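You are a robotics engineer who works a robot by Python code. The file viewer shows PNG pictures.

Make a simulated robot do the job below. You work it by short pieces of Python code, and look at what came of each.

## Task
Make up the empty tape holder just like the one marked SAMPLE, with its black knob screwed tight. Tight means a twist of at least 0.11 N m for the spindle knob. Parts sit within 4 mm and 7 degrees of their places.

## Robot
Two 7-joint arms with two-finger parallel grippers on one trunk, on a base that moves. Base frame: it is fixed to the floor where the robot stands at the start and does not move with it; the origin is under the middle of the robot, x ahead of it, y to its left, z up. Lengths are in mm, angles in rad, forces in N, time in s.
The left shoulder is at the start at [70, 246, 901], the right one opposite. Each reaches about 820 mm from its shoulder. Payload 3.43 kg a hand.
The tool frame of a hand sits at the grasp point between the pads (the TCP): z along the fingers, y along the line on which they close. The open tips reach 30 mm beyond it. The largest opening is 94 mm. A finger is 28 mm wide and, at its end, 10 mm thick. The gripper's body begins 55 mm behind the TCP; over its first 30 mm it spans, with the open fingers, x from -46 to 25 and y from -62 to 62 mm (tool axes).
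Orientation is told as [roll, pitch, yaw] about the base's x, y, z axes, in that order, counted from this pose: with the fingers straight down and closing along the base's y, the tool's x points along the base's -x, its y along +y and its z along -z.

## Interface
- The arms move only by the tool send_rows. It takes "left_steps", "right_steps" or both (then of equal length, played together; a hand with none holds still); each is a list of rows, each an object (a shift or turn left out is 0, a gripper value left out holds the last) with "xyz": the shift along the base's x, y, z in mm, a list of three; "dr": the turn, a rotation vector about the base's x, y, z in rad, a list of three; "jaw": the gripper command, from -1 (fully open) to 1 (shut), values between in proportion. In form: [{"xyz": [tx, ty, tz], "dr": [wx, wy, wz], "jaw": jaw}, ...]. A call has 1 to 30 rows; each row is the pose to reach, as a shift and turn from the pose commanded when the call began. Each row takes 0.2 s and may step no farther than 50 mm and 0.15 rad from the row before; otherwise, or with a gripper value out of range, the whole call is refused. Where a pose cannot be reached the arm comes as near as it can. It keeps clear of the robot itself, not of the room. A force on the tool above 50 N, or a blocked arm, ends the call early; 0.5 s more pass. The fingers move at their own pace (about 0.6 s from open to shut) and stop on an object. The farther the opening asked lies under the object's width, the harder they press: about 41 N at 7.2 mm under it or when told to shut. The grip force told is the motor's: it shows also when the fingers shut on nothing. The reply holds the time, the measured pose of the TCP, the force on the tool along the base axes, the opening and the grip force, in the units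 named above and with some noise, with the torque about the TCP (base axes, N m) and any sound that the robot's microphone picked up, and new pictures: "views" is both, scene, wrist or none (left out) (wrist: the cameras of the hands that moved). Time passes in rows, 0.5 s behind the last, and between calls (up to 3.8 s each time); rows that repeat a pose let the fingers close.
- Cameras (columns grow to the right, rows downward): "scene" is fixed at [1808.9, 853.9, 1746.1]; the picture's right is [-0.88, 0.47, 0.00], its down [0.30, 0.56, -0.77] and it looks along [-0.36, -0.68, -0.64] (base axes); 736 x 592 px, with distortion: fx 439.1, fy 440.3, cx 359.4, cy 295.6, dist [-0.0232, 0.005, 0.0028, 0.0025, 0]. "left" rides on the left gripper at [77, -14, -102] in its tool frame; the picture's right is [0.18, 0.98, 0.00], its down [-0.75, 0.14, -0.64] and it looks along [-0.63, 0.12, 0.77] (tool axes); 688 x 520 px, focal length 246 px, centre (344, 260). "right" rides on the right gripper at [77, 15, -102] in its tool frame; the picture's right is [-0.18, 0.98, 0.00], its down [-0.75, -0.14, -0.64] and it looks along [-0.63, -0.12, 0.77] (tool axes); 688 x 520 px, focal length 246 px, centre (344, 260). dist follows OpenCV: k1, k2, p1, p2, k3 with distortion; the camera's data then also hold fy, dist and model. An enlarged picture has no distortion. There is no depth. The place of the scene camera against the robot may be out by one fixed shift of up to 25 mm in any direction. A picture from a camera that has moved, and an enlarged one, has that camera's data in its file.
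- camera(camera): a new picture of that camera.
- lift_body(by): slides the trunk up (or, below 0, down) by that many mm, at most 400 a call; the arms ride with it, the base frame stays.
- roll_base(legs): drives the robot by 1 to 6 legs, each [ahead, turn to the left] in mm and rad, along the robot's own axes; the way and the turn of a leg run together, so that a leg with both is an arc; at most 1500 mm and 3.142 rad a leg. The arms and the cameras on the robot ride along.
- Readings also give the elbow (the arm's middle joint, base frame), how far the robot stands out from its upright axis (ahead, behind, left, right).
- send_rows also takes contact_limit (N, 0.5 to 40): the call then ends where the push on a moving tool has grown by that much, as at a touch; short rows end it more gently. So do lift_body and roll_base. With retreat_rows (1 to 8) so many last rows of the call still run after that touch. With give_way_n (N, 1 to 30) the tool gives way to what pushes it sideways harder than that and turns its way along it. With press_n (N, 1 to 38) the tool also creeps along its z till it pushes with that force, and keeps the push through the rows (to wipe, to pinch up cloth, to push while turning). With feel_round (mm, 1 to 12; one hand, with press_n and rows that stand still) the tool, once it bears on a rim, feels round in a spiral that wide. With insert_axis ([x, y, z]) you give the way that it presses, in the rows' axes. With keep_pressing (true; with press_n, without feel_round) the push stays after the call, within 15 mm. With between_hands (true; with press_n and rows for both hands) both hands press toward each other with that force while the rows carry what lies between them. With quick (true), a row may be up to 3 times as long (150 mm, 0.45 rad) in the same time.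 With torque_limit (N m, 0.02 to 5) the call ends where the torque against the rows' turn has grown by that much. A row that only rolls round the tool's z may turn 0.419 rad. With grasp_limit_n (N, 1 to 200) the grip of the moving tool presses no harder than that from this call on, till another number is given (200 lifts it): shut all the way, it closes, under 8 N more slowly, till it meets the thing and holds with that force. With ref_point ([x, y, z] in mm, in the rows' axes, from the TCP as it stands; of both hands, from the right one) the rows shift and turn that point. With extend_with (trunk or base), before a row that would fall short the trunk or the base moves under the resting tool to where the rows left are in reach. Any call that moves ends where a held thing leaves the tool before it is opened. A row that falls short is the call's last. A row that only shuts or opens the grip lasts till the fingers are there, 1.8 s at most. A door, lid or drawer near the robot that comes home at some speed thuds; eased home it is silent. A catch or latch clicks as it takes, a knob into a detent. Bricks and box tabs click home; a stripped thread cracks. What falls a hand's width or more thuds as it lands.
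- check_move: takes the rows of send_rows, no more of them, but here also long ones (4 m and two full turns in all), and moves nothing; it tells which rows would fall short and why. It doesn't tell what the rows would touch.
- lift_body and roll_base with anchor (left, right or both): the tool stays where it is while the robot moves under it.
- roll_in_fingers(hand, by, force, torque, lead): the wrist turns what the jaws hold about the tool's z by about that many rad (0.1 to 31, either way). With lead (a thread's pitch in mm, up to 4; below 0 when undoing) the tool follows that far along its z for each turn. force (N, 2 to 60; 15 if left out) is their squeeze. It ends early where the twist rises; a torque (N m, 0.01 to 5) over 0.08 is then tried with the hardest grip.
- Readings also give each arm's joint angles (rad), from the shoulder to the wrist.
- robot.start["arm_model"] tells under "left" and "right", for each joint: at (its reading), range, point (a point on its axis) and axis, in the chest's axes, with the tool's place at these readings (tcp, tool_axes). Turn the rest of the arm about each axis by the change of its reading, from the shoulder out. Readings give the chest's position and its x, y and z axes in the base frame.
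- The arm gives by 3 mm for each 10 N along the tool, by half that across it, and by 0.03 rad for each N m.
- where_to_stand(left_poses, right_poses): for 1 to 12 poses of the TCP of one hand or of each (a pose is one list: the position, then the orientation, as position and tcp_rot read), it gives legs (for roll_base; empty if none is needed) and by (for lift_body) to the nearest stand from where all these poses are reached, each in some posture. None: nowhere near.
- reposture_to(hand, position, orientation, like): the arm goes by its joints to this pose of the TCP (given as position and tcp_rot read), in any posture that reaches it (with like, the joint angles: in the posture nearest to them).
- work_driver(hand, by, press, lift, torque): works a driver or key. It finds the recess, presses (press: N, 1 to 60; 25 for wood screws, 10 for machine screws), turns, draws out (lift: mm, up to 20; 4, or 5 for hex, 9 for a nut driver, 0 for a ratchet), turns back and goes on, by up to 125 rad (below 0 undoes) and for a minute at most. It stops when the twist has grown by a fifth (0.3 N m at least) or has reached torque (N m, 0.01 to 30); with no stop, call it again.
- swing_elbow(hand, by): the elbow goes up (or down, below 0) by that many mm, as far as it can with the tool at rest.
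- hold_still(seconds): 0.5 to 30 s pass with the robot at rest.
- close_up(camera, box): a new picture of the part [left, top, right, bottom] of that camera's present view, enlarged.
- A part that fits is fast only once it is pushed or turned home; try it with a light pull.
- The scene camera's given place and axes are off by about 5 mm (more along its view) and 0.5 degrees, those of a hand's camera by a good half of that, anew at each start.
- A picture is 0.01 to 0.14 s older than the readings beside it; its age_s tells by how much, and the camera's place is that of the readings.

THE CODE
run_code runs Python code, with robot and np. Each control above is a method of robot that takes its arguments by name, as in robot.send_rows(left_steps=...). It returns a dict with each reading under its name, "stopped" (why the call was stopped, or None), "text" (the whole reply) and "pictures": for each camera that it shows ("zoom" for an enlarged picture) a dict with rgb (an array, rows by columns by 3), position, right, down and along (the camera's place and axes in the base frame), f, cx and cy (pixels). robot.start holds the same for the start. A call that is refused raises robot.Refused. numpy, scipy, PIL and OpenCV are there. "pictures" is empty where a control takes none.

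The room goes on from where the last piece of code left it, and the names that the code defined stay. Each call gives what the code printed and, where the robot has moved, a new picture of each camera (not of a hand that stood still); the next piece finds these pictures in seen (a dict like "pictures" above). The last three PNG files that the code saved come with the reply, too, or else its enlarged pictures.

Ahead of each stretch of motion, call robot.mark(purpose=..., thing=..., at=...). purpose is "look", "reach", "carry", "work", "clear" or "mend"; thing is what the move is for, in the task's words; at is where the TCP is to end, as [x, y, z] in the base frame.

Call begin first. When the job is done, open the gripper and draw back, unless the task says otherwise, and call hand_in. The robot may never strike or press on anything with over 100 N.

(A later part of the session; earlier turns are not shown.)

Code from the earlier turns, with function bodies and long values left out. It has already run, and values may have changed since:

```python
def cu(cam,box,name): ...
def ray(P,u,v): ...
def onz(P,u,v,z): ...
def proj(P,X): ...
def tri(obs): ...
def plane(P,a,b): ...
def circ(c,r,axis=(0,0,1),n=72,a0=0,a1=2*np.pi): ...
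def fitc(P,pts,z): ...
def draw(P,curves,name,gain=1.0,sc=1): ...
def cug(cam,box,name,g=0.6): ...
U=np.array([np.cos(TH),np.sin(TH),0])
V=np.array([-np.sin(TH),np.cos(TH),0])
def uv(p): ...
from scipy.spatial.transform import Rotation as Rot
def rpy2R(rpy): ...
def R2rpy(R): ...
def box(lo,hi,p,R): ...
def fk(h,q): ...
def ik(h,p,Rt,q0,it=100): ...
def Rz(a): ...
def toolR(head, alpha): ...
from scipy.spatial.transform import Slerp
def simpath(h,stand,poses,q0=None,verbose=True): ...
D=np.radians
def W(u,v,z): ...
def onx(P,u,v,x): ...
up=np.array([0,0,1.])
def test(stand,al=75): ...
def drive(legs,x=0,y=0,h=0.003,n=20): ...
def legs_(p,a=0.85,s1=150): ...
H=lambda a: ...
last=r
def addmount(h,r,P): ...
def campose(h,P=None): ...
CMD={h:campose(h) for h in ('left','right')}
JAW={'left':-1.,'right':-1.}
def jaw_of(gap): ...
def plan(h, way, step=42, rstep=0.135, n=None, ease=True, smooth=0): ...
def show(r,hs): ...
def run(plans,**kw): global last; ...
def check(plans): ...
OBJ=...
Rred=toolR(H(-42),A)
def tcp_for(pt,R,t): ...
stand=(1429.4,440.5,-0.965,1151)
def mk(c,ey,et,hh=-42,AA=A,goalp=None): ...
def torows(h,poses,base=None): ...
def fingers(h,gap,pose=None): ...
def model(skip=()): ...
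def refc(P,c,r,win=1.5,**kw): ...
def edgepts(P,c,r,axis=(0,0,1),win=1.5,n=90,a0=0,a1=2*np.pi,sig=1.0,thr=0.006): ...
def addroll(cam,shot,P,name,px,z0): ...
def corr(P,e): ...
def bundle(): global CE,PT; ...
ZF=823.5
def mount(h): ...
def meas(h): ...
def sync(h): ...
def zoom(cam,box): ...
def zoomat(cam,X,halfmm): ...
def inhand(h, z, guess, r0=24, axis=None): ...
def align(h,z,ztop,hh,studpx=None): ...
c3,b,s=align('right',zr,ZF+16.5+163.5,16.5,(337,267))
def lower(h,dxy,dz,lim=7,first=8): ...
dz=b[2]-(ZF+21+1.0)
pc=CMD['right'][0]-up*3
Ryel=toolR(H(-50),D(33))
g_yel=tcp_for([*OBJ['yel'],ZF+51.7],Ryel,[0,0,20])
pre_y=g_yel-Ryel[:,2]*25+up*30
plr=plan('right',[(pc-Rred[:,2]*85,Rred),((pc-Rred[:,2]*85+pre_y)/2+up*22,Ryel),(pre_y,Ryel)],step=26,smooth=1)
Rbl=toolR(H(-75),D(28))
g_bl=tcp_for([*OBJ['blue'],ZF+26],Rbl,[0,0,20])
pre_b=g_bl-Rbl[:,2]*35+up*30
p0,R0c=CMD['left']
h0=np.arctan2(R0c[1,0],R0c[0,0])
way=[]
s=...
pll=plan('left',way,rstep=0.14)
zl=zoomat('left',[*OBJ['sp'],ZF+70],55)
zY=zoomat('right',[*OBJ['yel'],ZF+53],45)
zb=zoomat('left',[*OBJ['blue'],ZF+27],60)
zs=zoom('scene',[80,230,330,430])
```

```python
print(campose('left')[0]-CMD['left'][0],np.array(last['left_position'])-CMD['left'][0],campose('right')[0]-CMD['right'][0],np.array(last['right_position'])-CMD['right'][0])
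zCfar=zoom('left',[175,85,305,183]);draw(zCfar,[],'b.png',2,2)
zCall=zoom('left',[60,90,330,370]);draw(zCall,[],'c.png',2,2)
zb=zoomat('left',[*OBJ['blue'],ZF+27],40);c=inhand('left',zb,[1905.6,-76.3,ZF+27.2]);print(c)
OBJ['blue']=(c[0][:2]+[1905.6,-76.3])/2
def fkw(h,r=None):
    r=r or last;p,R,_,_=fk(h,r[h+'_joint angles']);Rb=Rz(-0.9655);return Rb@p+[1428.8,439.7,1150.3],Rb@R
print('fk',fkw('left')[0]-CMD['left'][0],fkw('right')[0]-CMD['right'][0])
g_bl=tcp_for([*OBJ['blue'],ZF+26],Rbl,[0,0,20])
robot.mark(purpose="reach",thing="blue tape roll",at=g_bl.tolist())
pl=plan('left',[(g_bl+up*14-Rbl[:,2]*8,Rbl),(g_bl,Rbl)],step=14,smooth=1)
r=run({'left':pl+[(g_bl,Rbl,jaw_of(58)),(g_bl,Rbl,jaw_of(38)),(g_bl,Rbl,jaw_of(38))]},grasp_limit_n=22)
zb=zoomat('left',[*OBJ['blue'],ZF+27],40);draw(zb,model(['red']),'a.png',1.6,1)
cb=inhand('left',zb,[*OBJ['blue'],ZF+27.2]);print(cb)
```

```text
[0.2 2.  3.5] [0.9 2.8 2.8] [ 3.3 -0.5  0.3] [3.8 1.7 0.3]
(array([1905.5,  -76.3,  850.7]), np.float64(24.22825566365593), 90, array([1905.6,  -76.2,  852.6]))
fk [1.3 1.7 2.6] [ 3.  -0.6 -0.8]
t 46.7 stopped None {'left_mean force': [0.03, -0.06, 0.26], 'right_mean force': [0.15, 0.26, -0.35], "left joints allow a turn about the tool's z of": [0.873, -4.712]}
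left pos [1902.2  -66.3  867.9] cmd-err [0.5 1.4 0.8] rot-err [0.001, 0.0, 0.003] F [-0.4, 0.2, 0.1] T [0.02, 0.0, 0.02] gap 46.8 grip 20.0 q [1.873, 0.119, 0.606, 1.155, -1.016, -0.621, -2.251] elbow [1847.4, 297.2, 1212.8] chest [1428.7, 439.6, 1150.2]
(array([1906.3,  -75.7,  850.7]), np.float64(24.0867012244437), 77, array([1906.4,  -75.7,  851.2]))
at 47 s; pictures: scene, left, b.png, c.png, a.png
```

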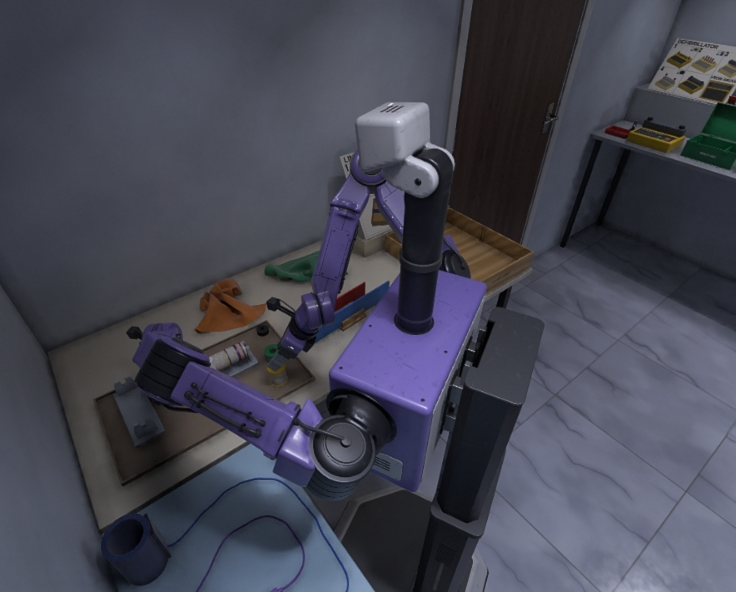

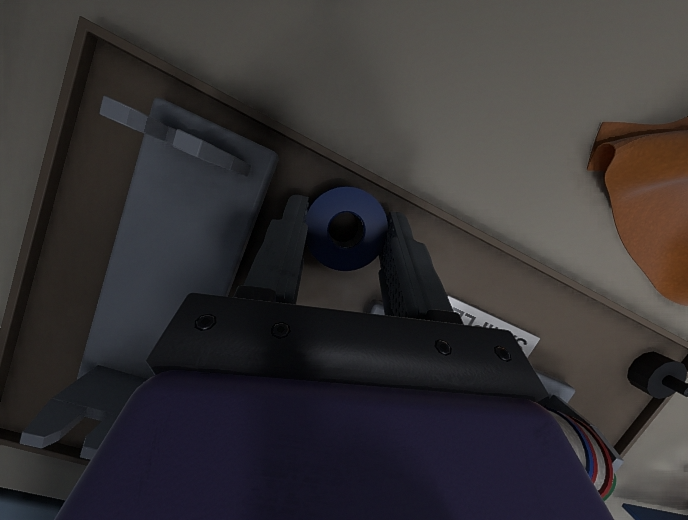

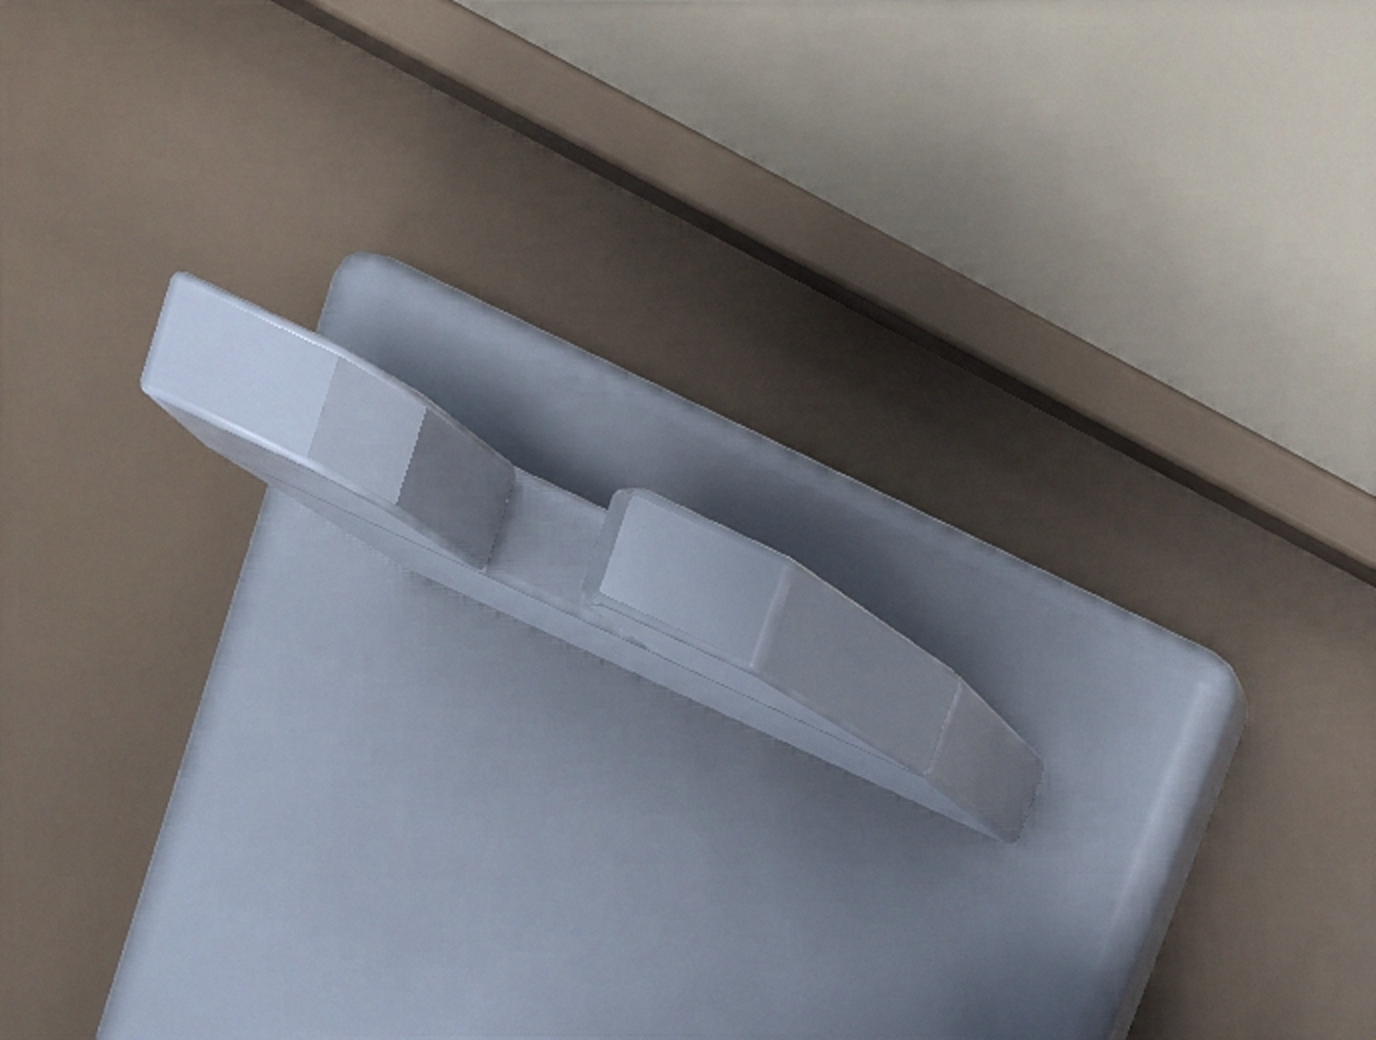

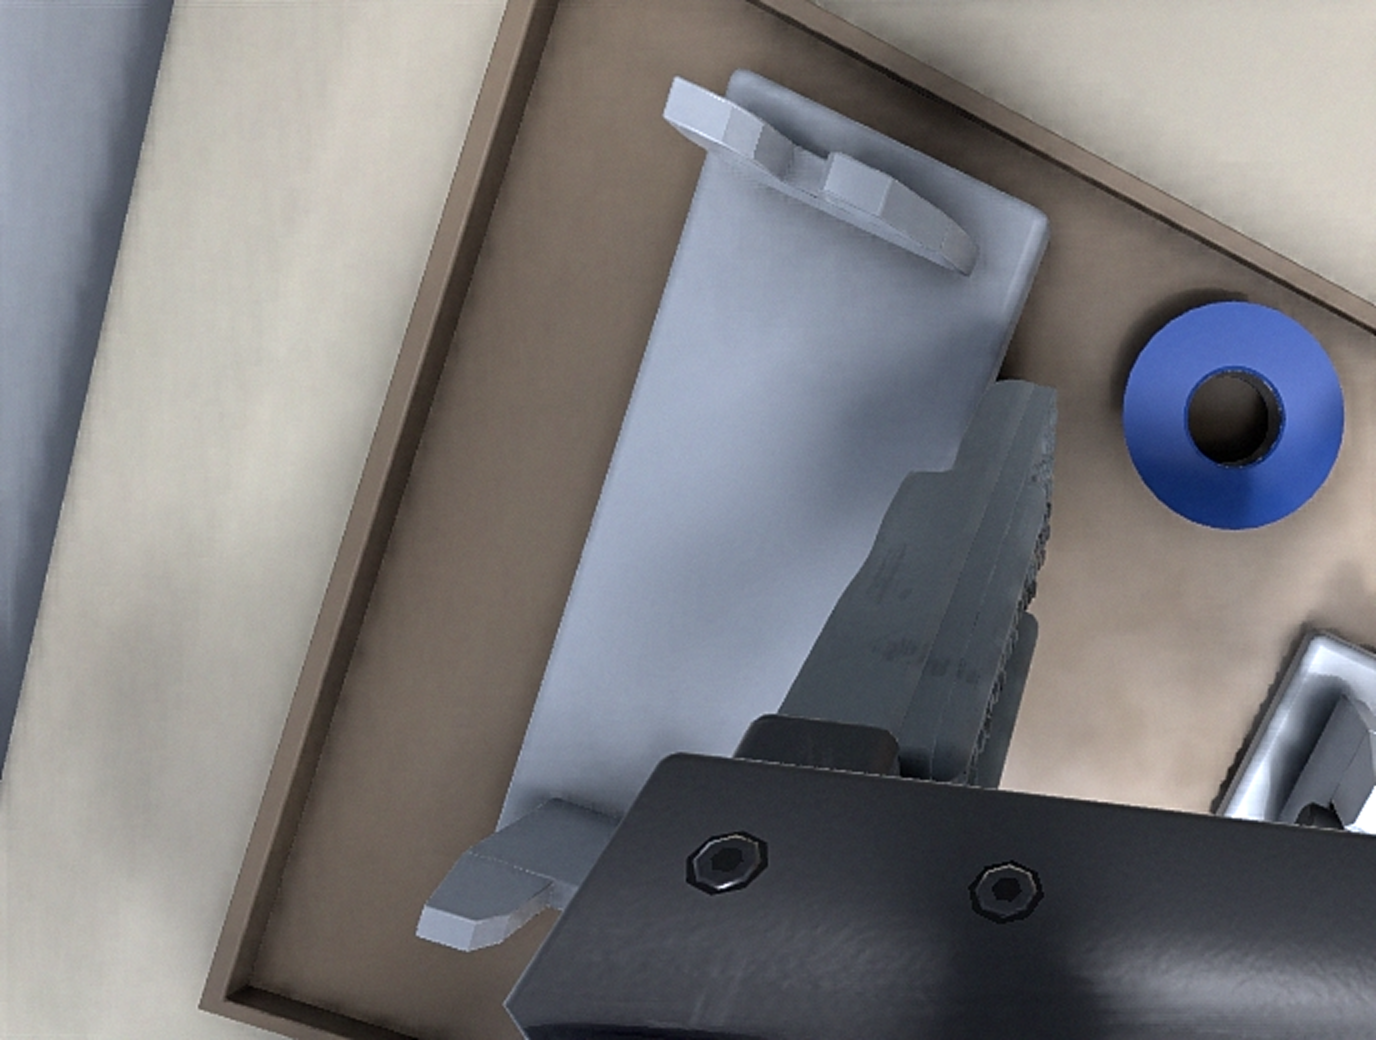

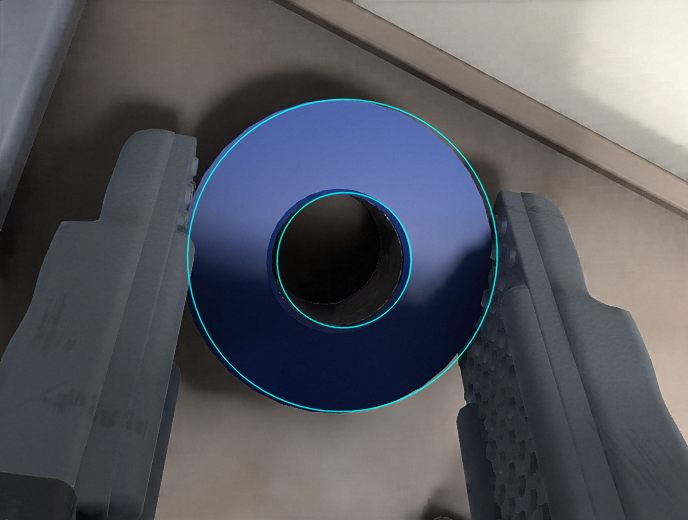

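```python
zCfar2=zoom('left',[90,75,280,218]);zCnear2=zoom('left',[5,350,165,470])
pc=CMD['left'][0];d=np.r_[np.array([1784.9,58.6])-cb[0][:2],0]
tgt=pc+d+up*165
robot.mark(purpose="carry",thing="blue tape roll",at=(pc+d+up*38).tolist())
pl=plan('left',[(pc+up*110+d*0.05,Rbl),(pc+up*178+d*0.4,Rbl),(pc+up*178+d*0.88,Rbl),(tgt,Rbl)],step=32,smooth=1)
check({'left':pl})
r=run({'left':pl})
zl=zoom('left',[290,180,405,275])
c3,b,s=align('left',zl,cb[3][2]+campose('left')[0][2]-867.9,27.2)
zr=zoomat('right',[*OBJ['sp'],ZF+60],80);draw(zr,[],'b.png',1.3,1)
```

```text
every row is in reach
t 49.6 stopped None {"left joints allow a turn about the tool's z of": [1.396, -3.665]}
left pos [1784.4   69.2 1034.3] cmd-err [4.1 2.6 2.1] rot-err [0.002, 0.003, 0.003] F [-0.5, 0.6, -0.7] T [-0.03, -0.02, 0.02] gap 46.8 grip 20.0 q [2.625, 0.262, 0.625, 2.023, -1.018, -0.714, -1.822] elbow [1812.9, 426.3, 1385.2] chest [1428.8, 439.5, 1150.0]
roll top [1784.7   58.4 1017.6] 23.72 21 [1784.4   58.4 1015.9]
stud [1784.8   58.5  982. ] 1.75 33
bore bottom [1785.    57.8  988.7] 10.55 46
spindle [1785.1   58.4  969.5] 9.58 55
at 50 s; pictures: scene, left, a.png, b.png
```

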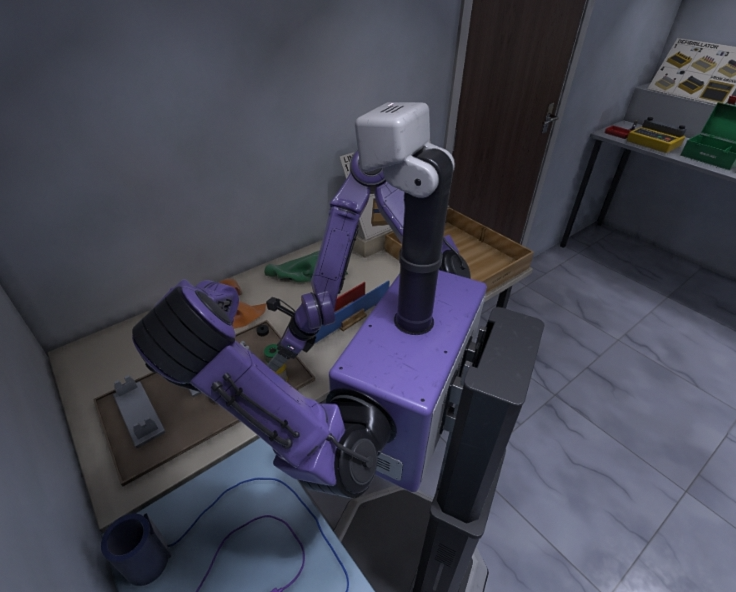

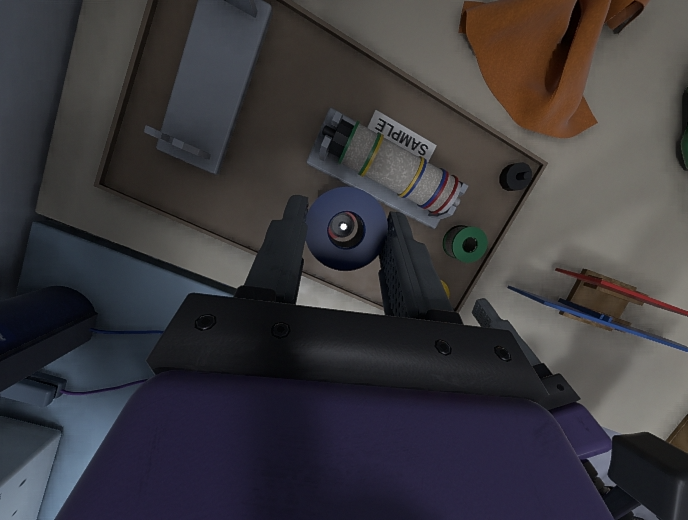

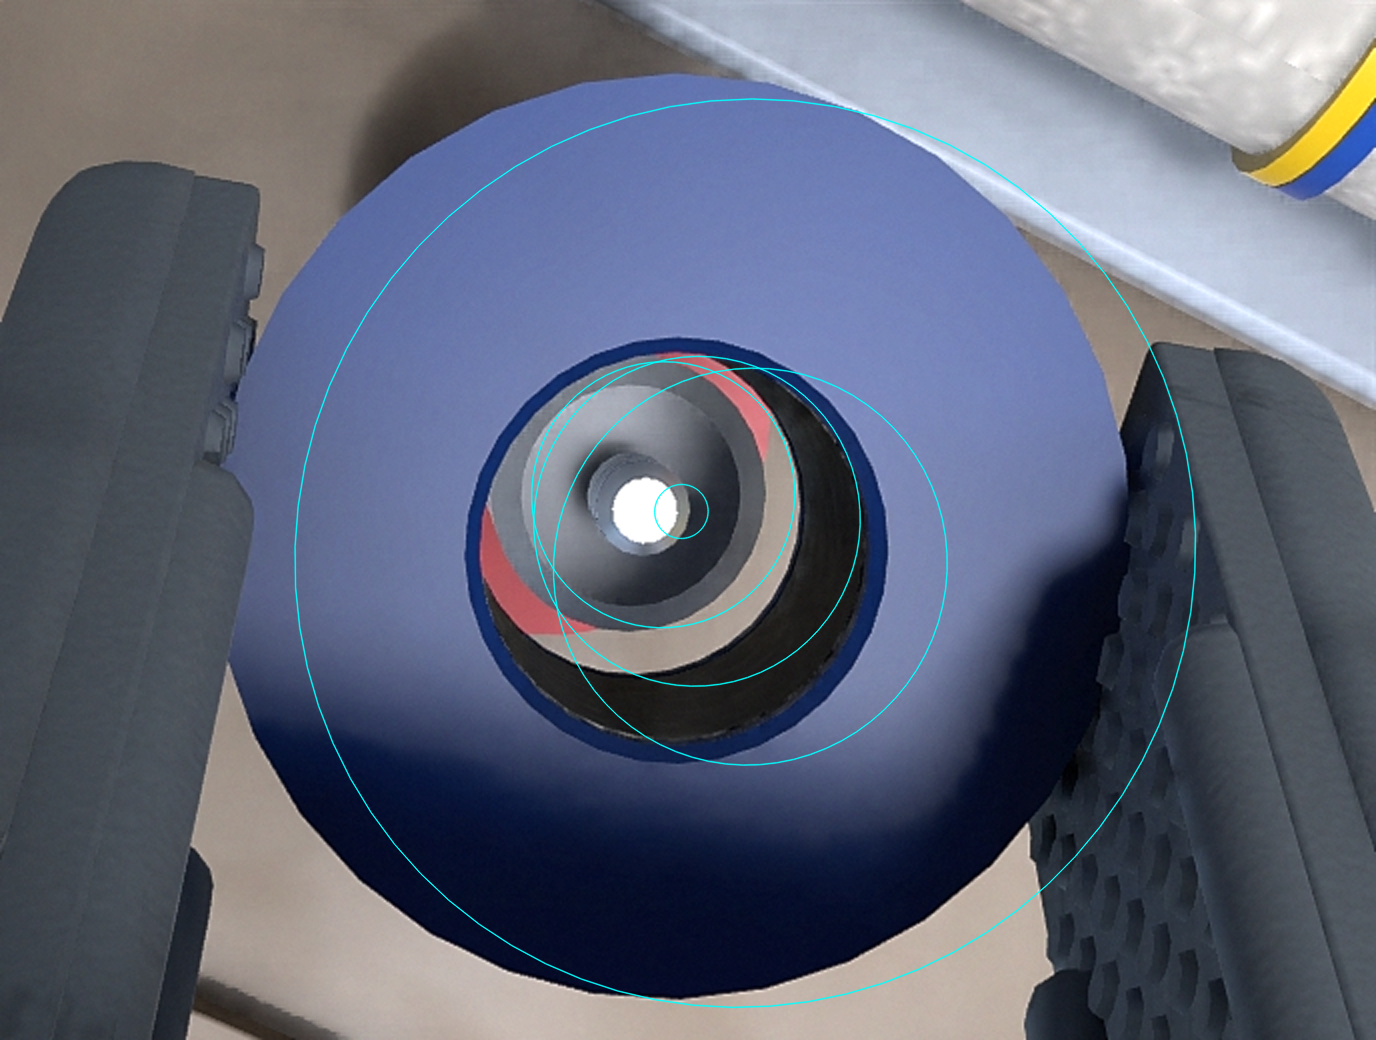

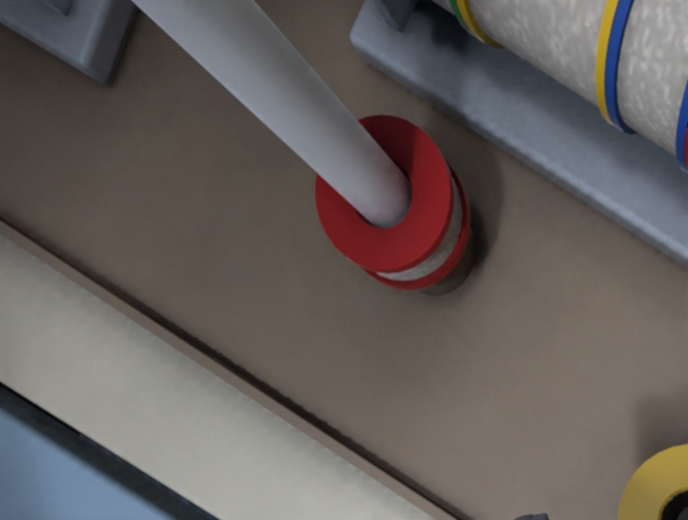

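```python
def align(h,z,ztop,hh,rollpx,studpx):
    c,rr,n,c3=inhand(h,z,onz(z,*rollpx,ztop));print('roll top',c,round(rr,2),n,c3)
    s,rs,ns=refc(z,onz(z,*studpx,ZF+158.5),2.0,1.0,thr=0.003);print('stud',s,round(rs,2),ns)
    b,rb,nb=refc(z,c3-up*hh,10.3,1.2,thr=0.003);print('bore bottom',b,round(rb,2),nb)
    draw(z,[circ(c3,24),circ(c3,10.5),circ(c3-up*hh,10.3),circ(s,rs),circ(s-up*12.5,9.4)],'a.png',1.8,1)
    return c3,b,s
c3,b,s=align('left',zl,1017.6,27.2,(338,273),(322,255))
zl=zoom('left',[290,180,405,275]);print(campose('left')[0]-CMD['left'][0],np.array(last['left_position'])-CMD['left'][0],fkw('left')[0]-CMD['left'][0])
c3,b,s=align('left',zl,1017.6,27.2,(338,273),(322,255))
zCnear3=zoom('left',[120,100,240,190])
```

```text
roll top [1788.4   59.8 1017.6] 23.98 79 [1788.4   59.8 1017.5]
stud [1786.8   59.7  982. ] 2.07 90
bore bottom [1788.3   59.8  990.3] 10.26 65
[4.1 2.6 2.1] [2.3 2.6 1. ] [2.8 2.4 0.9]
roll top [1788.4   59.8 1017.6] 23.98 79 [1788.4   59.8 1017.5]
stud [1786.8   59.7  982. ] 2.07 90
bore bottom [1788.3   59.8  990.3] 10.26 65
at 50 s; pictures: a.png
```

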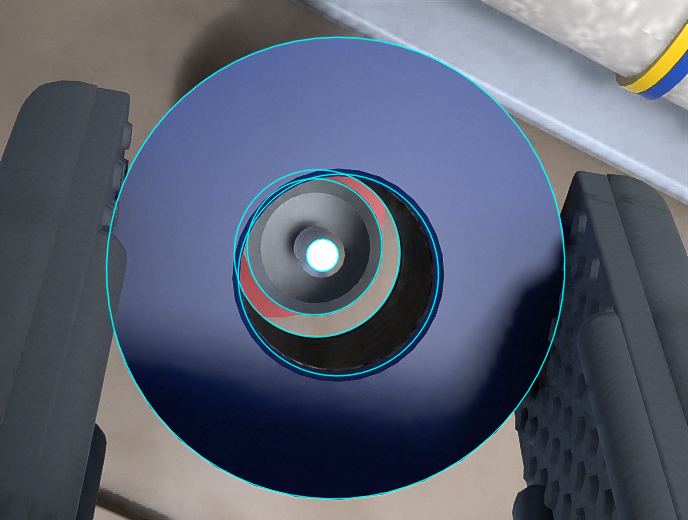

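```python
dz=b[2]-(ZF+37.5+0.8)
robot.mark(purpose="carry",thing="blue tape roll",at=(CMD['left'][0]+np.r_[-1,0,-dz]).tolist())
r=lower('left',np.array([-1.0,0.1]),dz)
zr=zoomat('right',[*OBJ['sp'],ZF+50],55);draw(zr,[circ([*OBJ['sp'],ZF+37.5],24),circ([*OBJ['sp'],ZF+64.7],24)],'b.png',1.6,1)
print(fkw('left')[0]-CMD['left'][0])
```

```text
t 55.3 stopped None {"left joints allow a turn about the tool's z of": [1.745, -4.363]}
left pos [1780.3   69.7  905.1] cmd-err [0.9 3.  1.4] rot-err [0.001, -0.005, 0.001] F [1.6, -0.4, 1.7] T [0.01, -0.08, 0.02] gap 46.8 grip 19.6 q [2.426, -0.04, 0.44, 2.005, -1.625, -0.367, -1.288] elbow [1773.6, 335.9, 1350.6] chest [1428.9, 439.9, 1150.1]
[0.1 1.2 2. ]
at 55 s; pictures: scene, left, b.png
```

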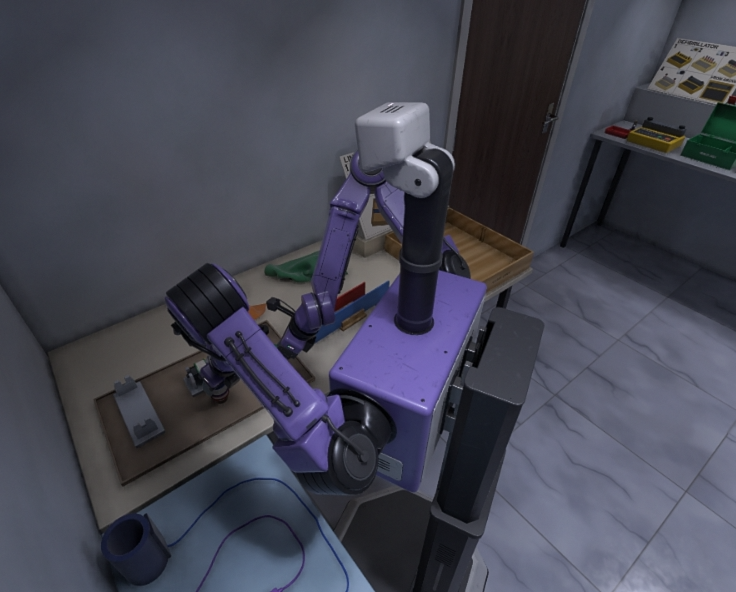

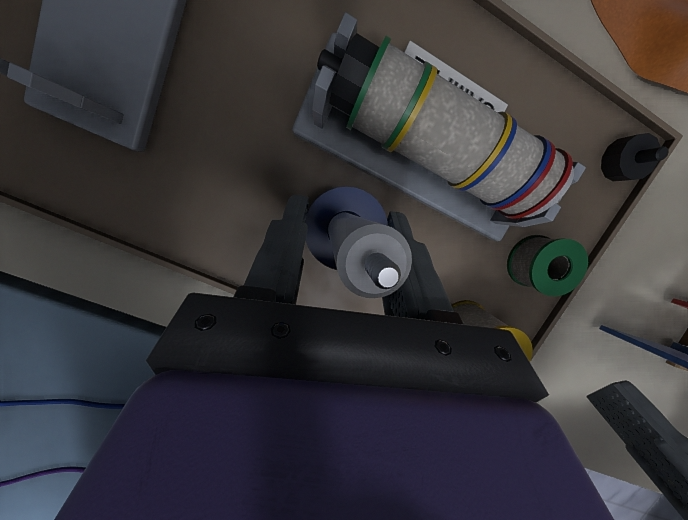

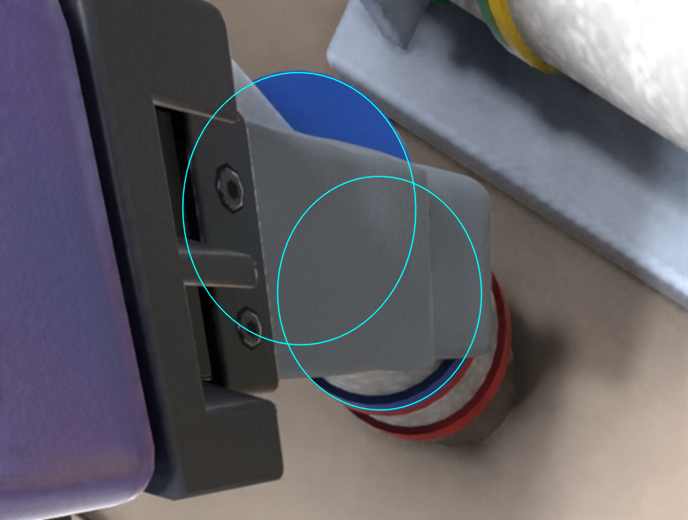

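```python
CRC=np.array([1983,4.4,ZF+38]);CRH=D(100.4)
spc=np.array([*OBJ['sp'],ZF+91])
def leftway(hh,al=70):
    Rh=toolR(H(hh),D(al));gh_=tcp_for(spc,Rh,[0,0,12])
    Rw=toolR(H(hh),D(al-8));pw=gh_-Rh[:,2]*75+U*45+up*10
    pc=CMD['left'][0]
    Rf=toolR(CRH,D(al-90));gf=tcp_for(CRC,Rf,[0,0,12])
    way=[('out',pc-Rbl[:,2]*40+V*35,toolR(H(-78),D(35))),('wait',pw,Rw),('pre',gh_-Rh[:,2]*55,Rh),('hold',gh_,Rh),('lift',gh_+up*50,Rh)]
    w=Rot.from_matrix(Rf@Rh.T).as_rotvec()
    if w[2]<0: a=np.linalg.norm(w);w=w*(a-2*np.pi)/a
    for s in np.linspace(0,1,7)[1:]:
        way.append(('t%.1f'%s,(gh_+up*70)*(1-s)+(gf+up*90)*s,Rot.from_rotvec(w*s).as_matrix()@Rh))
    way.append(('cradle',gf,Rf));print('rot',np.round(w,2).tolist())
    return way
for hh in (-95,-110):
    way=leftway(hh)
    simpath('left',stand,way,last['left_joint angles'])
    check({'left':[(w[1],w[2],JAW['left']) for w in way]})
```

```text
rot [-0.29, 2.26, 2.27]
left out err 0.0 0.000 [2.53, 0.17, 0.51, 2.29, -2.05, -0.58, -0.89] elbow [1807.1  391.1 1372.2] ext 313
left wait err 0.1 0.001 [1.65, 1.33, 1.08, 2.44, -2.81, -0.7, -1.61] elbow [1951.8  601.9 1144.5] ext 273
left pre err 2.8 0.016 [0.1, 0.91, 2.52, 2.39, -2.81, -0.83, -2.2] elbow [1876.2  611.8  964. ] ext 286
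left hold err 0.1 0.000 [0.17, 0.7, 2.48, 2.2, -2.81, -0.81, -2.36] elbow [1849.1  568.8  925. ] ext 337
left lift err 0.1 0.000 [0.26, 0.71, 2.51, 2.29, -2.66, -0.97, -2.33] elbow [1863.   554.9  934.1] ext 316
left t0.2 err 0.0 0.000 [0.32, 0.59, 2.51, 2.25, -2.76, -1.25, -1.71] elbow [1850.4  523.5  921.5] ext 324
left t0.3 err 0.0 0.000 [0.41, 0.47, 2.52, 2.15, -2.72, -1.55, -1.16] elbow [1839.7  484.5  916.7] ext 352
left t0.5 err 0.0 0.000 [0.56, 0.41, 2.52, 1.99, -2.51, -1.84, -0.59] elbow [1847.5  443.7  933.3] ext 391
left t0.7 err 0.1 0.001 [0.73, 0.4, 2.52, 1.78, -2.2, -2.02, -0.05] elbow [1865.2  412.4  964.3] ext 439
left t0.8 err 0.1 0.000 [0.89, 0.41, 2.52, 1.54, -1.9, -2.06, 0.37] elbow [1882.3  392.6  998.7] ext 491
left t1.0 err 0.1 0.000 [1.02, 0.41, 2.52, 1.25, -1.67, -1.98, 0.66] elbow [1893.8  379.7 1029.8] ext 541
left cradle err 0.2 0.000 [0.89, 0.41, 2.48, 1.19, -1.84, -1.74, 0.51] elbow [1881.9  392.1  998.5] ext 550
every row is in reach
rot [0.01, 2.43, 2.39]
left out err 0.0 0.000 [2.53, 0.17, 0.51, 2.29, -2.05, -0.58, -0.89] elbow [1807.1  391.1 1372.2] ext 313
left wait err 0.0 0.000 [2.22, 1.29, 0.52, 2.29, -2.81, -0.17, -1.92] elbow [1948.6  605.3 1186.9] ext 314
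left pre err 0.1 0.000 [0.71, 1.25, 1.95, 2.29, -2.81, -0.33, -2.15] elbow [1939.   605.6 1070.8] ext 315
left hold err 0.1 0.000 [0.78, 1.05, 1.9, 2.13, -2.78, -0.39, -2.2] elbow [1937.7  554.7 1037.4] ext 357
left lift err 0.1 0.000 [0.94, 1.1, 1.86, 2.21, -2.58, -0.46, -2.22] elbow [1947.8  553.9 1064.5] ext 337
left t0.2 err 0.0 0.000 [0.68, 0.99, 2.16, 2.22, -2.7, -0.79, -1.58] elbow [1931.4  549.6 1022.6] ext 332
left t0.3 err 0.2 0.000 [0.58, 0.81, 2.32, 2.17, -2.66, -1.16, -1.09] elbow [1907.8  523.   981. ] ext 347
left t0.5 err 0.0 0.000 [0.56, 0.58, 2.47, 2.04, -2.51, -1.55, -0.66] elbow [1876.8  478.1  949.7] ext 378
left t0.7 err 0.1 0.001 [0.69, 0.47, 2.52, 1.85, -2.26, -1.84, -0.16] elbow [1873.8  434.   961.8] ext 425
left t0.8 err 0.1 0.000 [0.87, 0.44, 2.52, 1.58, -1.94, -1.98, 0.32] elbow [1885.5  402.7  994.9] ext 482
left t1.0 err 0.2 0.000 [1.02, 0.41, 2.52, 1.25, -1.67, -1.98, 0.66] elbow [1893.8  379.8 1029.7] ext 541
left cradle err 0.2 0.000 [0.89, 0.41, 2.48, 1.19, -1.84, -1.74, 0.51] elbow [1881.9  392.1  998.5] ext 550
every row is in reach
at 55 s; pictures: scene
```

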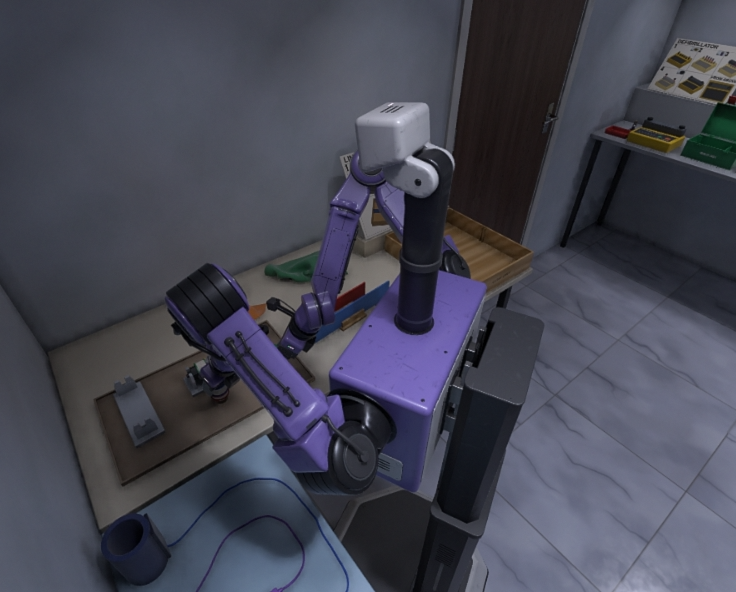

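```python
def leftway(hh,al=70):
    Rh=toolR(H(hh),D(al));gh_=tcp_for(spc,Rh,[0,0,12])
    Rw=toolR(H(-58),D(48));pw=W(1885,-150,ZF+135)
    pc=CMD['left'][0]
    Rf=toolR(CRH,D(al-90));gf=tcp_for(CRC,Rf,[0,0,12])
    way=[('out',W(1758,-158,ZF+118),toolR(H(-68),D(36))),('wait',pw,Rw),('side',W(1790,-140,ZF+122),toolR(H(hh),D(62))),('pre',gh_-Rh[:,2]*55,Rh),('hold',gh_,Rh),('lift',gh_+up*50,Rh)]
    w=Rot.from_matrix(Rf@Rh.T).as_rotvec()
    if w[2]<0: a=np.linalg.norm(w);w=w*(a-2*np.pi)/a
    for s in np.linspace(0,1,7)[1:]:
        way.append(('t%.1f'%s,(gh_+up*70)*(1-s)+(gf+up*90)*s,Rot.from_rotvec(w*s).as_matrix()@Rh))
    way.append(('cradle',gf,Rf));print('rot',np.round(w,2).tolist())
    return way
for hh in (-55,-65):
    way=leftway(hh)
    simpath('left',stand,way,last['left_joint angles'])
    check({'left':[(w[1],w[2],JAW['left']) for w in way]})
```

```text
rot [-0.9, 1.75, 1.89]
left out err 0.2 0.001 [2.58, 0.06, 0.54, 2.3, -1.92, -0.65, -0.7] elbow [1774.2  379.1 1382.1] ext 310
left wait err 0.0 0.000 [2.58, 0.32, 0.28, 2.35, -2.28, -0.86, -0.48] elbow [1838.5  430.1 1370.5] ext 298
left side err 0.0 0.000 [2.37, 0.02, 0.56, 2.41, -1.99, -1.53, 0.07] elbow [1789.5  337.5 1341.6] ext 281
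left pre err 0.0 0.000 [2.26, -0.21, 0.66, 2.22, -1.79, -1.73, 0.2] elbow [1737.9  288.8 1310.2] ext 332
left hold err 0.1 0.000 [2.17, -0.18, 0.56, 2.08, -1.94, -1.61, 0.1] elbow [1756.5  282.4 1290.5] ext 370
left lift err 0.1 0.000 [2.32, -0.1, 0.63, 2.16, -1.9, -1.56, -0.0] elbow [1762.1  311.2 1328.6] ext 350
left t0.2 err 0.1 0.000 [2.32, 0.03, 0.68, 2.05, -1.72, -1.48, 0.09] elbow [1792.2  329.5 1331.6] ext 377
left t0.3 err 0.0 0.000 [2.27, 0.13, 0.7, 1.9, -1.56, -1.39, 0.2] elbow [1821.   339.3 1320. ] ext 413
left t0.5 err 0.0 0.000 [2.21, 0.24, 0.72, 1.75, -1.39, -1.3, 0.26] elbow [1850.1  352.2 1304.6] ext 448
left t0.7 err 0.1 0.000 [2.14, 0.35, 0.76, 1.58, -1.22, -1.21, 0.32] elbow [1877.1  366.3 1284.6] ext 482
left t0.8 err 0.1 0.000 [2.06, 0.45, 0.82, 1.42, -1.04, -1.13, 0.36] elbow [1900.2  379.8 1260. ] ext 513
left t1.0 err 0.2 0.000 [1.96, 0.53, 0.89, 1.25, -0.84, -1.06, 0.41] elbow [1918.1  391.5 1232.1] ext 541
left cradle err 0.2 0.000 [1.79, 0.49, 0.86, 1.19, -0.94, -0.88, 0.36] elbow [1918.2  373.7 1190.2] ext 550
every row is in reach
rot [-0.77, 1.88, 1.99]
left out err 0.2 0.001 [2.58, 0.06, 0.54, 2.3, -1.92, -0.65, -0.7] elbow [1774.2  379.1 1382.1] ext 310
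left wait err 0.0 0.000 [2.58, 0.32, 0.28, 2.35, -2.28, -0.86, -0.48] elbow [1838.5  430.1 1370.5] ext 298
left side err 1.3 0.001 [2.34, 0.17, 0.5, 2.46, -2.27, -1.49, -0.04] elbow [1827.9  359.  1333.5] ext 267
left pre err 0.2 0.001 [2.19, -0.0, 0.62, 2.33, -2.1, -1.77, 0.11] elbow [1799.1  307.4 1298.8] ext 305
left hold err 0.1 0.000 [2.13, -0.01, 0.55, 2.15, -2.23, -1.6, 0.02] elbow [1804.2  300.3 1283. ] ext 351
left lift err 0.1 0.000 [2.29, 0.05, 0.6, 2.23, -2.19, -1.52, -0.08] elbow [1804.5  329.6 1322.8] ext 330
left t0.2 err 0.1 0.000 [2.28, 0.17, 0.68, 2.13, -1.96, -1.47, 0.06] elbow [1829.5  347.7 1321.2] ext 356
left t0.3 err 0.1 0.000 [2.23, 0.25, 0.73, 1.98, -1.76, -1.4, 0.19] elbow [1851.3  356.3 1307.7] ext 393
left t0.5 err 0.0 0.000 [2.17, 0.34, 0.78, 1.82, -1.56, -1.31, 0.28] elbow [1872.8  367.3 1292.1] ext 432
left t0.7 err 0.1 0.000 [2.1, 0.42, 0.83, 1.64, -1.35, -1.23, 0.34] elbow [1892.8  378.3 1272.7] ext 471
left t0.8 err 0.1 0.000 [2.02, 0.5, 0.89, 1.45, -1.13, -1.16, 0.39] elbow [1909.9  387.9 1249. ] ext 508
left t1.0 err 0.1 0.000 [1.91, 0.56, 0.97, 1.25, -0.9, -1.11, 0.44] elbow [1923.  395. 1222.] ext 541
left cradle err 0.2 0.000 [1.75, 0.52, 0.94, 1.19, -1.01, -0.93, 0.39] elbow [1922.3  378.5 1180.9] ext 550
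every row is in reach
at 55 s; pictures: scene
```

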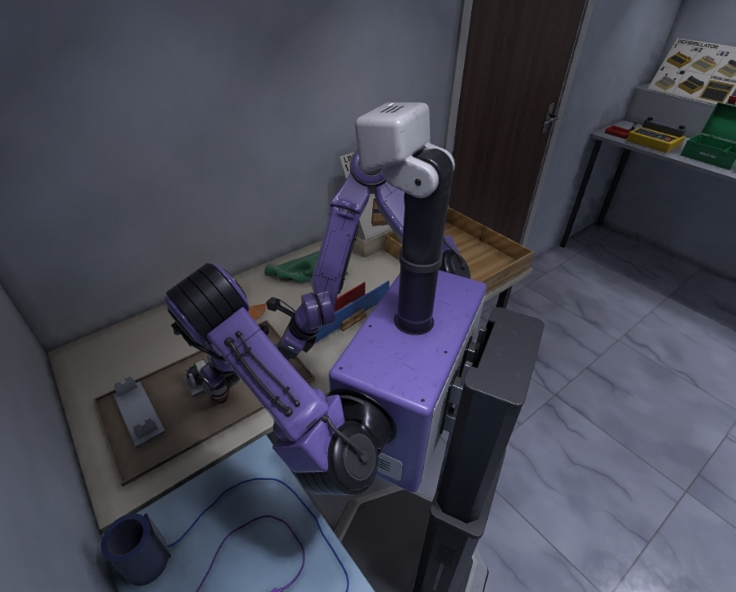

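```python
pc=CMD['left'][0];pw=W(1925,-150,ZF+135);Rw=toolR(H(-58),D(50))
robot.mark(purpose="clear",thing="blue tape roll",at=pw.tolist())
r=run({'left':[(pc,Rbl,jaw_of(66))]})
pl=plan('left',[(W(1754,-155,ZF+120),toolR(H(-72),D(34))),(W(1800,-135,ZF+132),toolR(H(-64),D(40))),(pw,Rw)],step=30,smooth=1)
print([np.round(uv(p[0])) for p in pl])
r=run({'left':pl})
zr=zoomat('right',[*OBJ['sp'],ZF+50],55);draw(zr,[circ([*OBJ['sp'],ZF+64.7],24)],'b.png',1.4,1)
zCw=zoom('left',[130,0,480,265]);draw(zCw,[],'c.png',1.8,1)
OBJ['yel']=np.array([1632.6,72.7])
g_yel=tcp_for([*OBJ['yel'],ZF+51.7],Ryel,[0,0,19])
robot.mark(purpose="reach",thing="yellow tape roll",at=g_yel.tolist())
pl=plan('right',[(g_yel+up*14-Ryel[:,2]*8,Ryel),(g_yel,Ryel)],step=14,smooth=1)
r=run({'right':pl+[(g_yel,Ryel,jaw_of(58)),(g_yel,Ryel,jaw_of(38)),(g_yel,Ryel,jaw_of(38))]},grasp_limit_n=24)
zy=zoomat('right',[*OBJ['yel'],ZF+53],40);draw(zy,model(['red']),'a.png',1.6,1)
cy=inhand('right',zy,[*OBJ['yel'],ZF+53]);print(cy,fkw('right')[0]-CMD['right'][0])
```

```text
t 56.0 stopped None {'left_mean force': [0.89, 0.21, 0.82], 'right_mean force': [-0.29, 0.03, -0.38], "left joints allow a turn about the tool's z of": [1.745, -4.363]}
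left pos [1779.9   69.1  905.7] cmd-err [0.5 2.4 2.1] rot-err [0.002, -0.004, 0.002] F [0.5, 0.9, -0.5] T [0.0, 0.0, -0.02] gap 66.5 grip 0.1 q [2.423, -0.04, 0.438, 2.005, -1.635, -0.367, -1.278] elbow [1773.3, 334.7, 1351.1] chest [1428.7, 439.5, 1150.0]
[array([1764., -202.]), array([1760., -181.]), array([1761., -161.]), array([1777., -146.]), array([1802., -139.]), array([1829., -138.]), array([1857., -142.]), array([1885., -145.]), array([1909., -148.]), array([1925., -150.])]
t 58.6 stopped None {"left joints allow a turn about the tool's z of": [3.316, -4.189]}
left pos [1924.   158.4  959.6] cmd-err [-0.3 -0.2  1.1] rot-err [0.0, 0.002, 0.001] F [-0.3, -0.8, -0.8] T [0.01, 0.02, -0.01] gap 66.5 grip 0.1 q [2.585, 0.433, 0.187, 2.32, -2.416, -0.831, -0.52] elbow [1860.8, 453.2, 1361.2] chest [1428.6, 439.6, 1150.0]
t 61.5 stopped None {'left_mean force': [0.11, -0.13, -0.16], 'right_mean force': [-0.15, 0.21, 0.16], "right joints allow a turn about the tool's z of": [4.189, -2.269]}
right pos [1627.1   78.7  889.4] cmd-err [ 2.3 -0.8 -1.8] rot-err [-0.002, -0.002, 0.003] F [-0.1, -0.1, 1.4] T [0.03, -0.02, -0.02] gap 46.4 grip 22.3 q [2.166, 0.253, 0.757, 2.29, -1.988, -1.009, -0.819] elbow [1364.8, 5.1, 1292.1] chest [1428.7, 440.7, 1149.9]
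(array([1632.5,   72.4,  876.5]), np.float64(24.01168845005822), 80, array([1632.5,   72.4,  876.6])) [ 1.6 -0.6 -2.2]
at 62 s; pictures: scene, right, left, b.png, c.png, a.png
```

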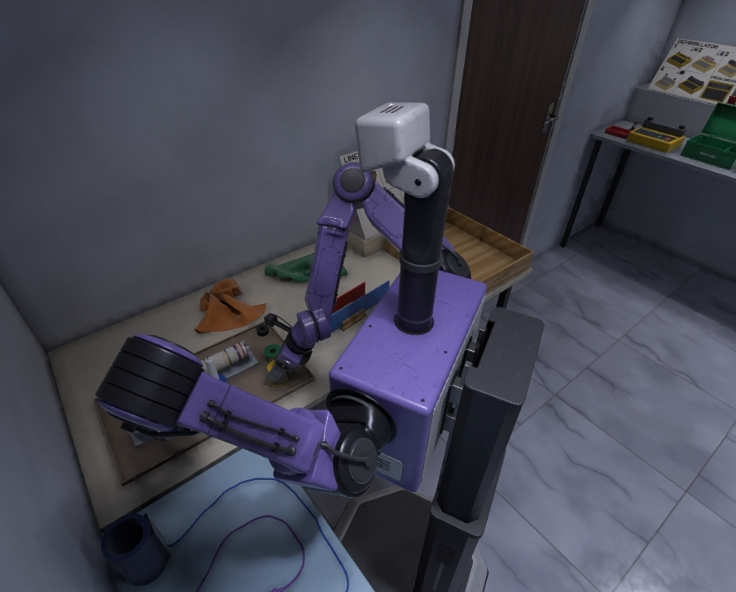

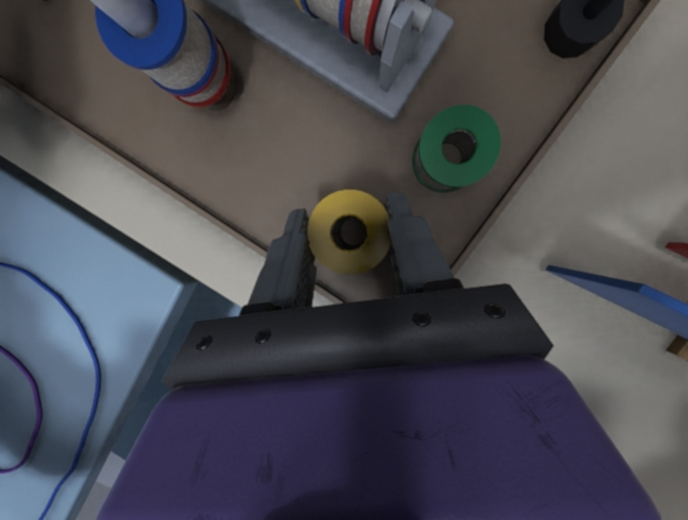

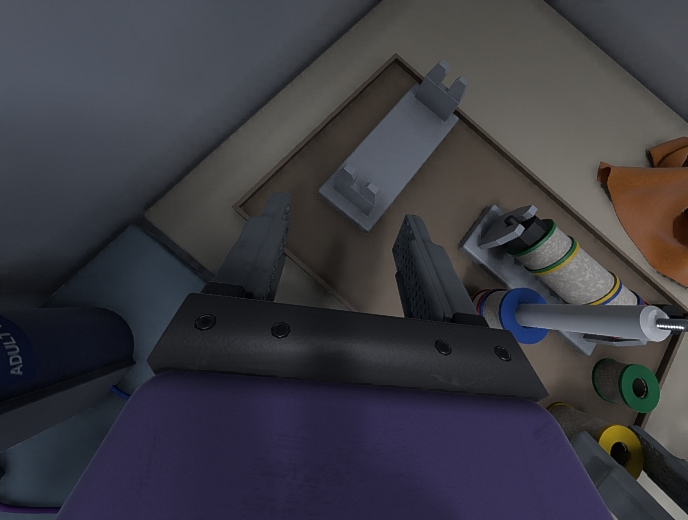

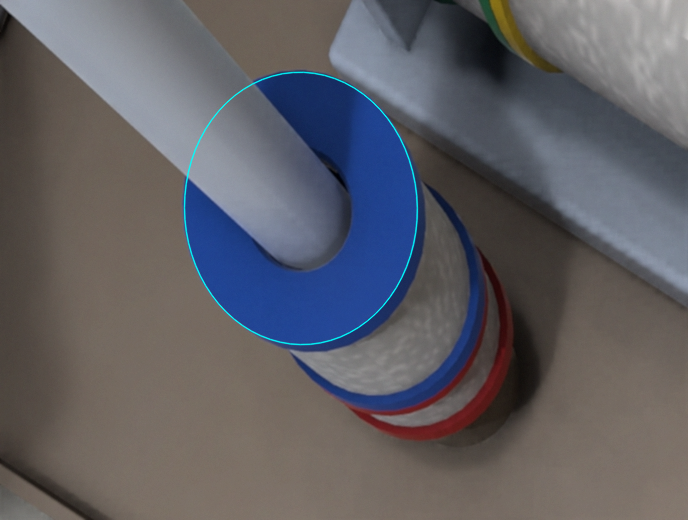

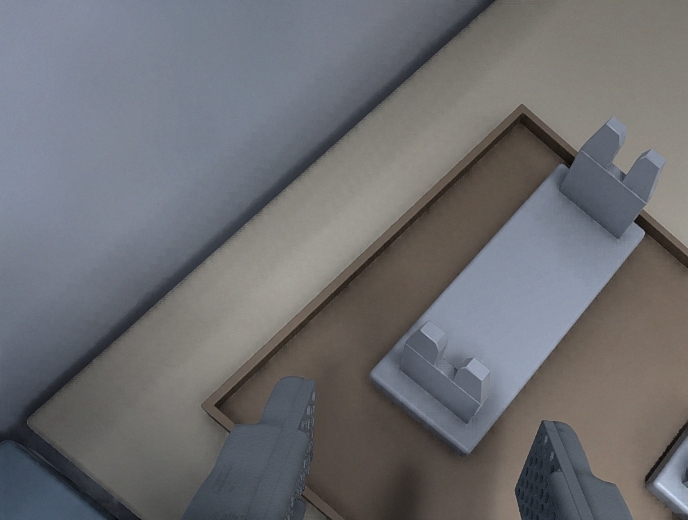

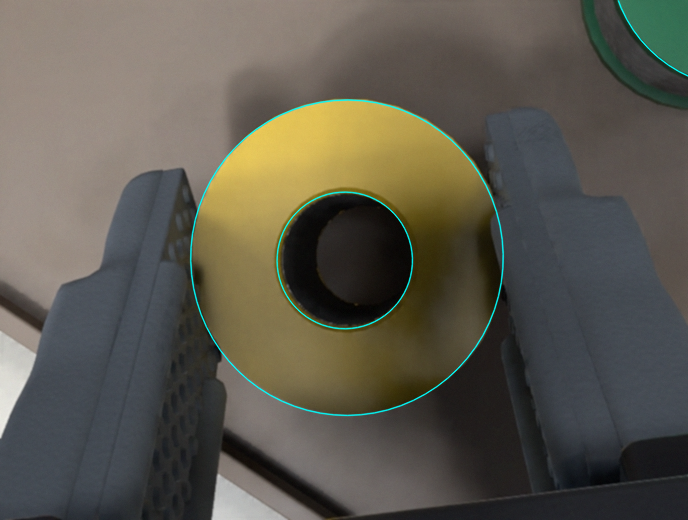

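```python
def carry(h,c3,hh,Rt,clear=6,err=(-1,-0.4,-1)):
    p,R=campose(h);t=R.T@(c3-p);pc,R0_=CMD[h]
    tgt=tcp_for([1784.9,58.6,ZF+158.5+clear+hh],Rt,t)-np.array(err)
    d=tgt-pc;dz=d[2];d=d*[1,1,0];sl=Slerp([0,1],Rot.from_matrix([R0_,Rt]));f=lambda s:sl(s).as_matrix()
    k=1-75/np.linalg.norm(d)
    return plan(h,[(pc+up*45+d*0.02,f(0.05)),(pc+up*(dz+8)+d*k,f(0.7)),(pc+up*(dz+12)+d*0.9,Rt),(tgt,Rt)],step=32,smooth=1),tgt
Rt=toolR(H(-36),D(33))
pl,tgt=carry('right',cy[3],53,Rt);check({'right':pl})
robot.mark(purpose="carry",thing="yellow tape roll",at=(tgt-up*99).tolist())
r=run({'right':pl})
zr=zoom('right',[290,180,410,280]);print(fkw('right')[0]-CMD['right'][0])
draw(zr,[],'a.png',1.8,1)
zl=zoom('left',[440,210,688,400]);draw(zl,[],'b.png',1.5,1)
```

```text
every row is in reach
t 64.1 stopped None {"right joints allow a turn about the tool's z of": [4.014, -1.222]}
right pos [1781.5   64.9 1056.1] cmd-err [2.3 1.1 1.3] rot-err [0.003, -0.005, 0.003] F [0.4, 0.4, -0.2] T [0.02, 0.0, 0.0] gap 46.4 grip 22.3 q [2.276, 0.168, 1.065, 1.756, -1.192, -0.942, -1.819] elbow [1378.9, 43.0, 1330.3] chest [1429.1, 440.8, 1150.4]
[0.8 0.2 1.3]
at 64 s; pictures: scene, right, a.png, b.png
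```

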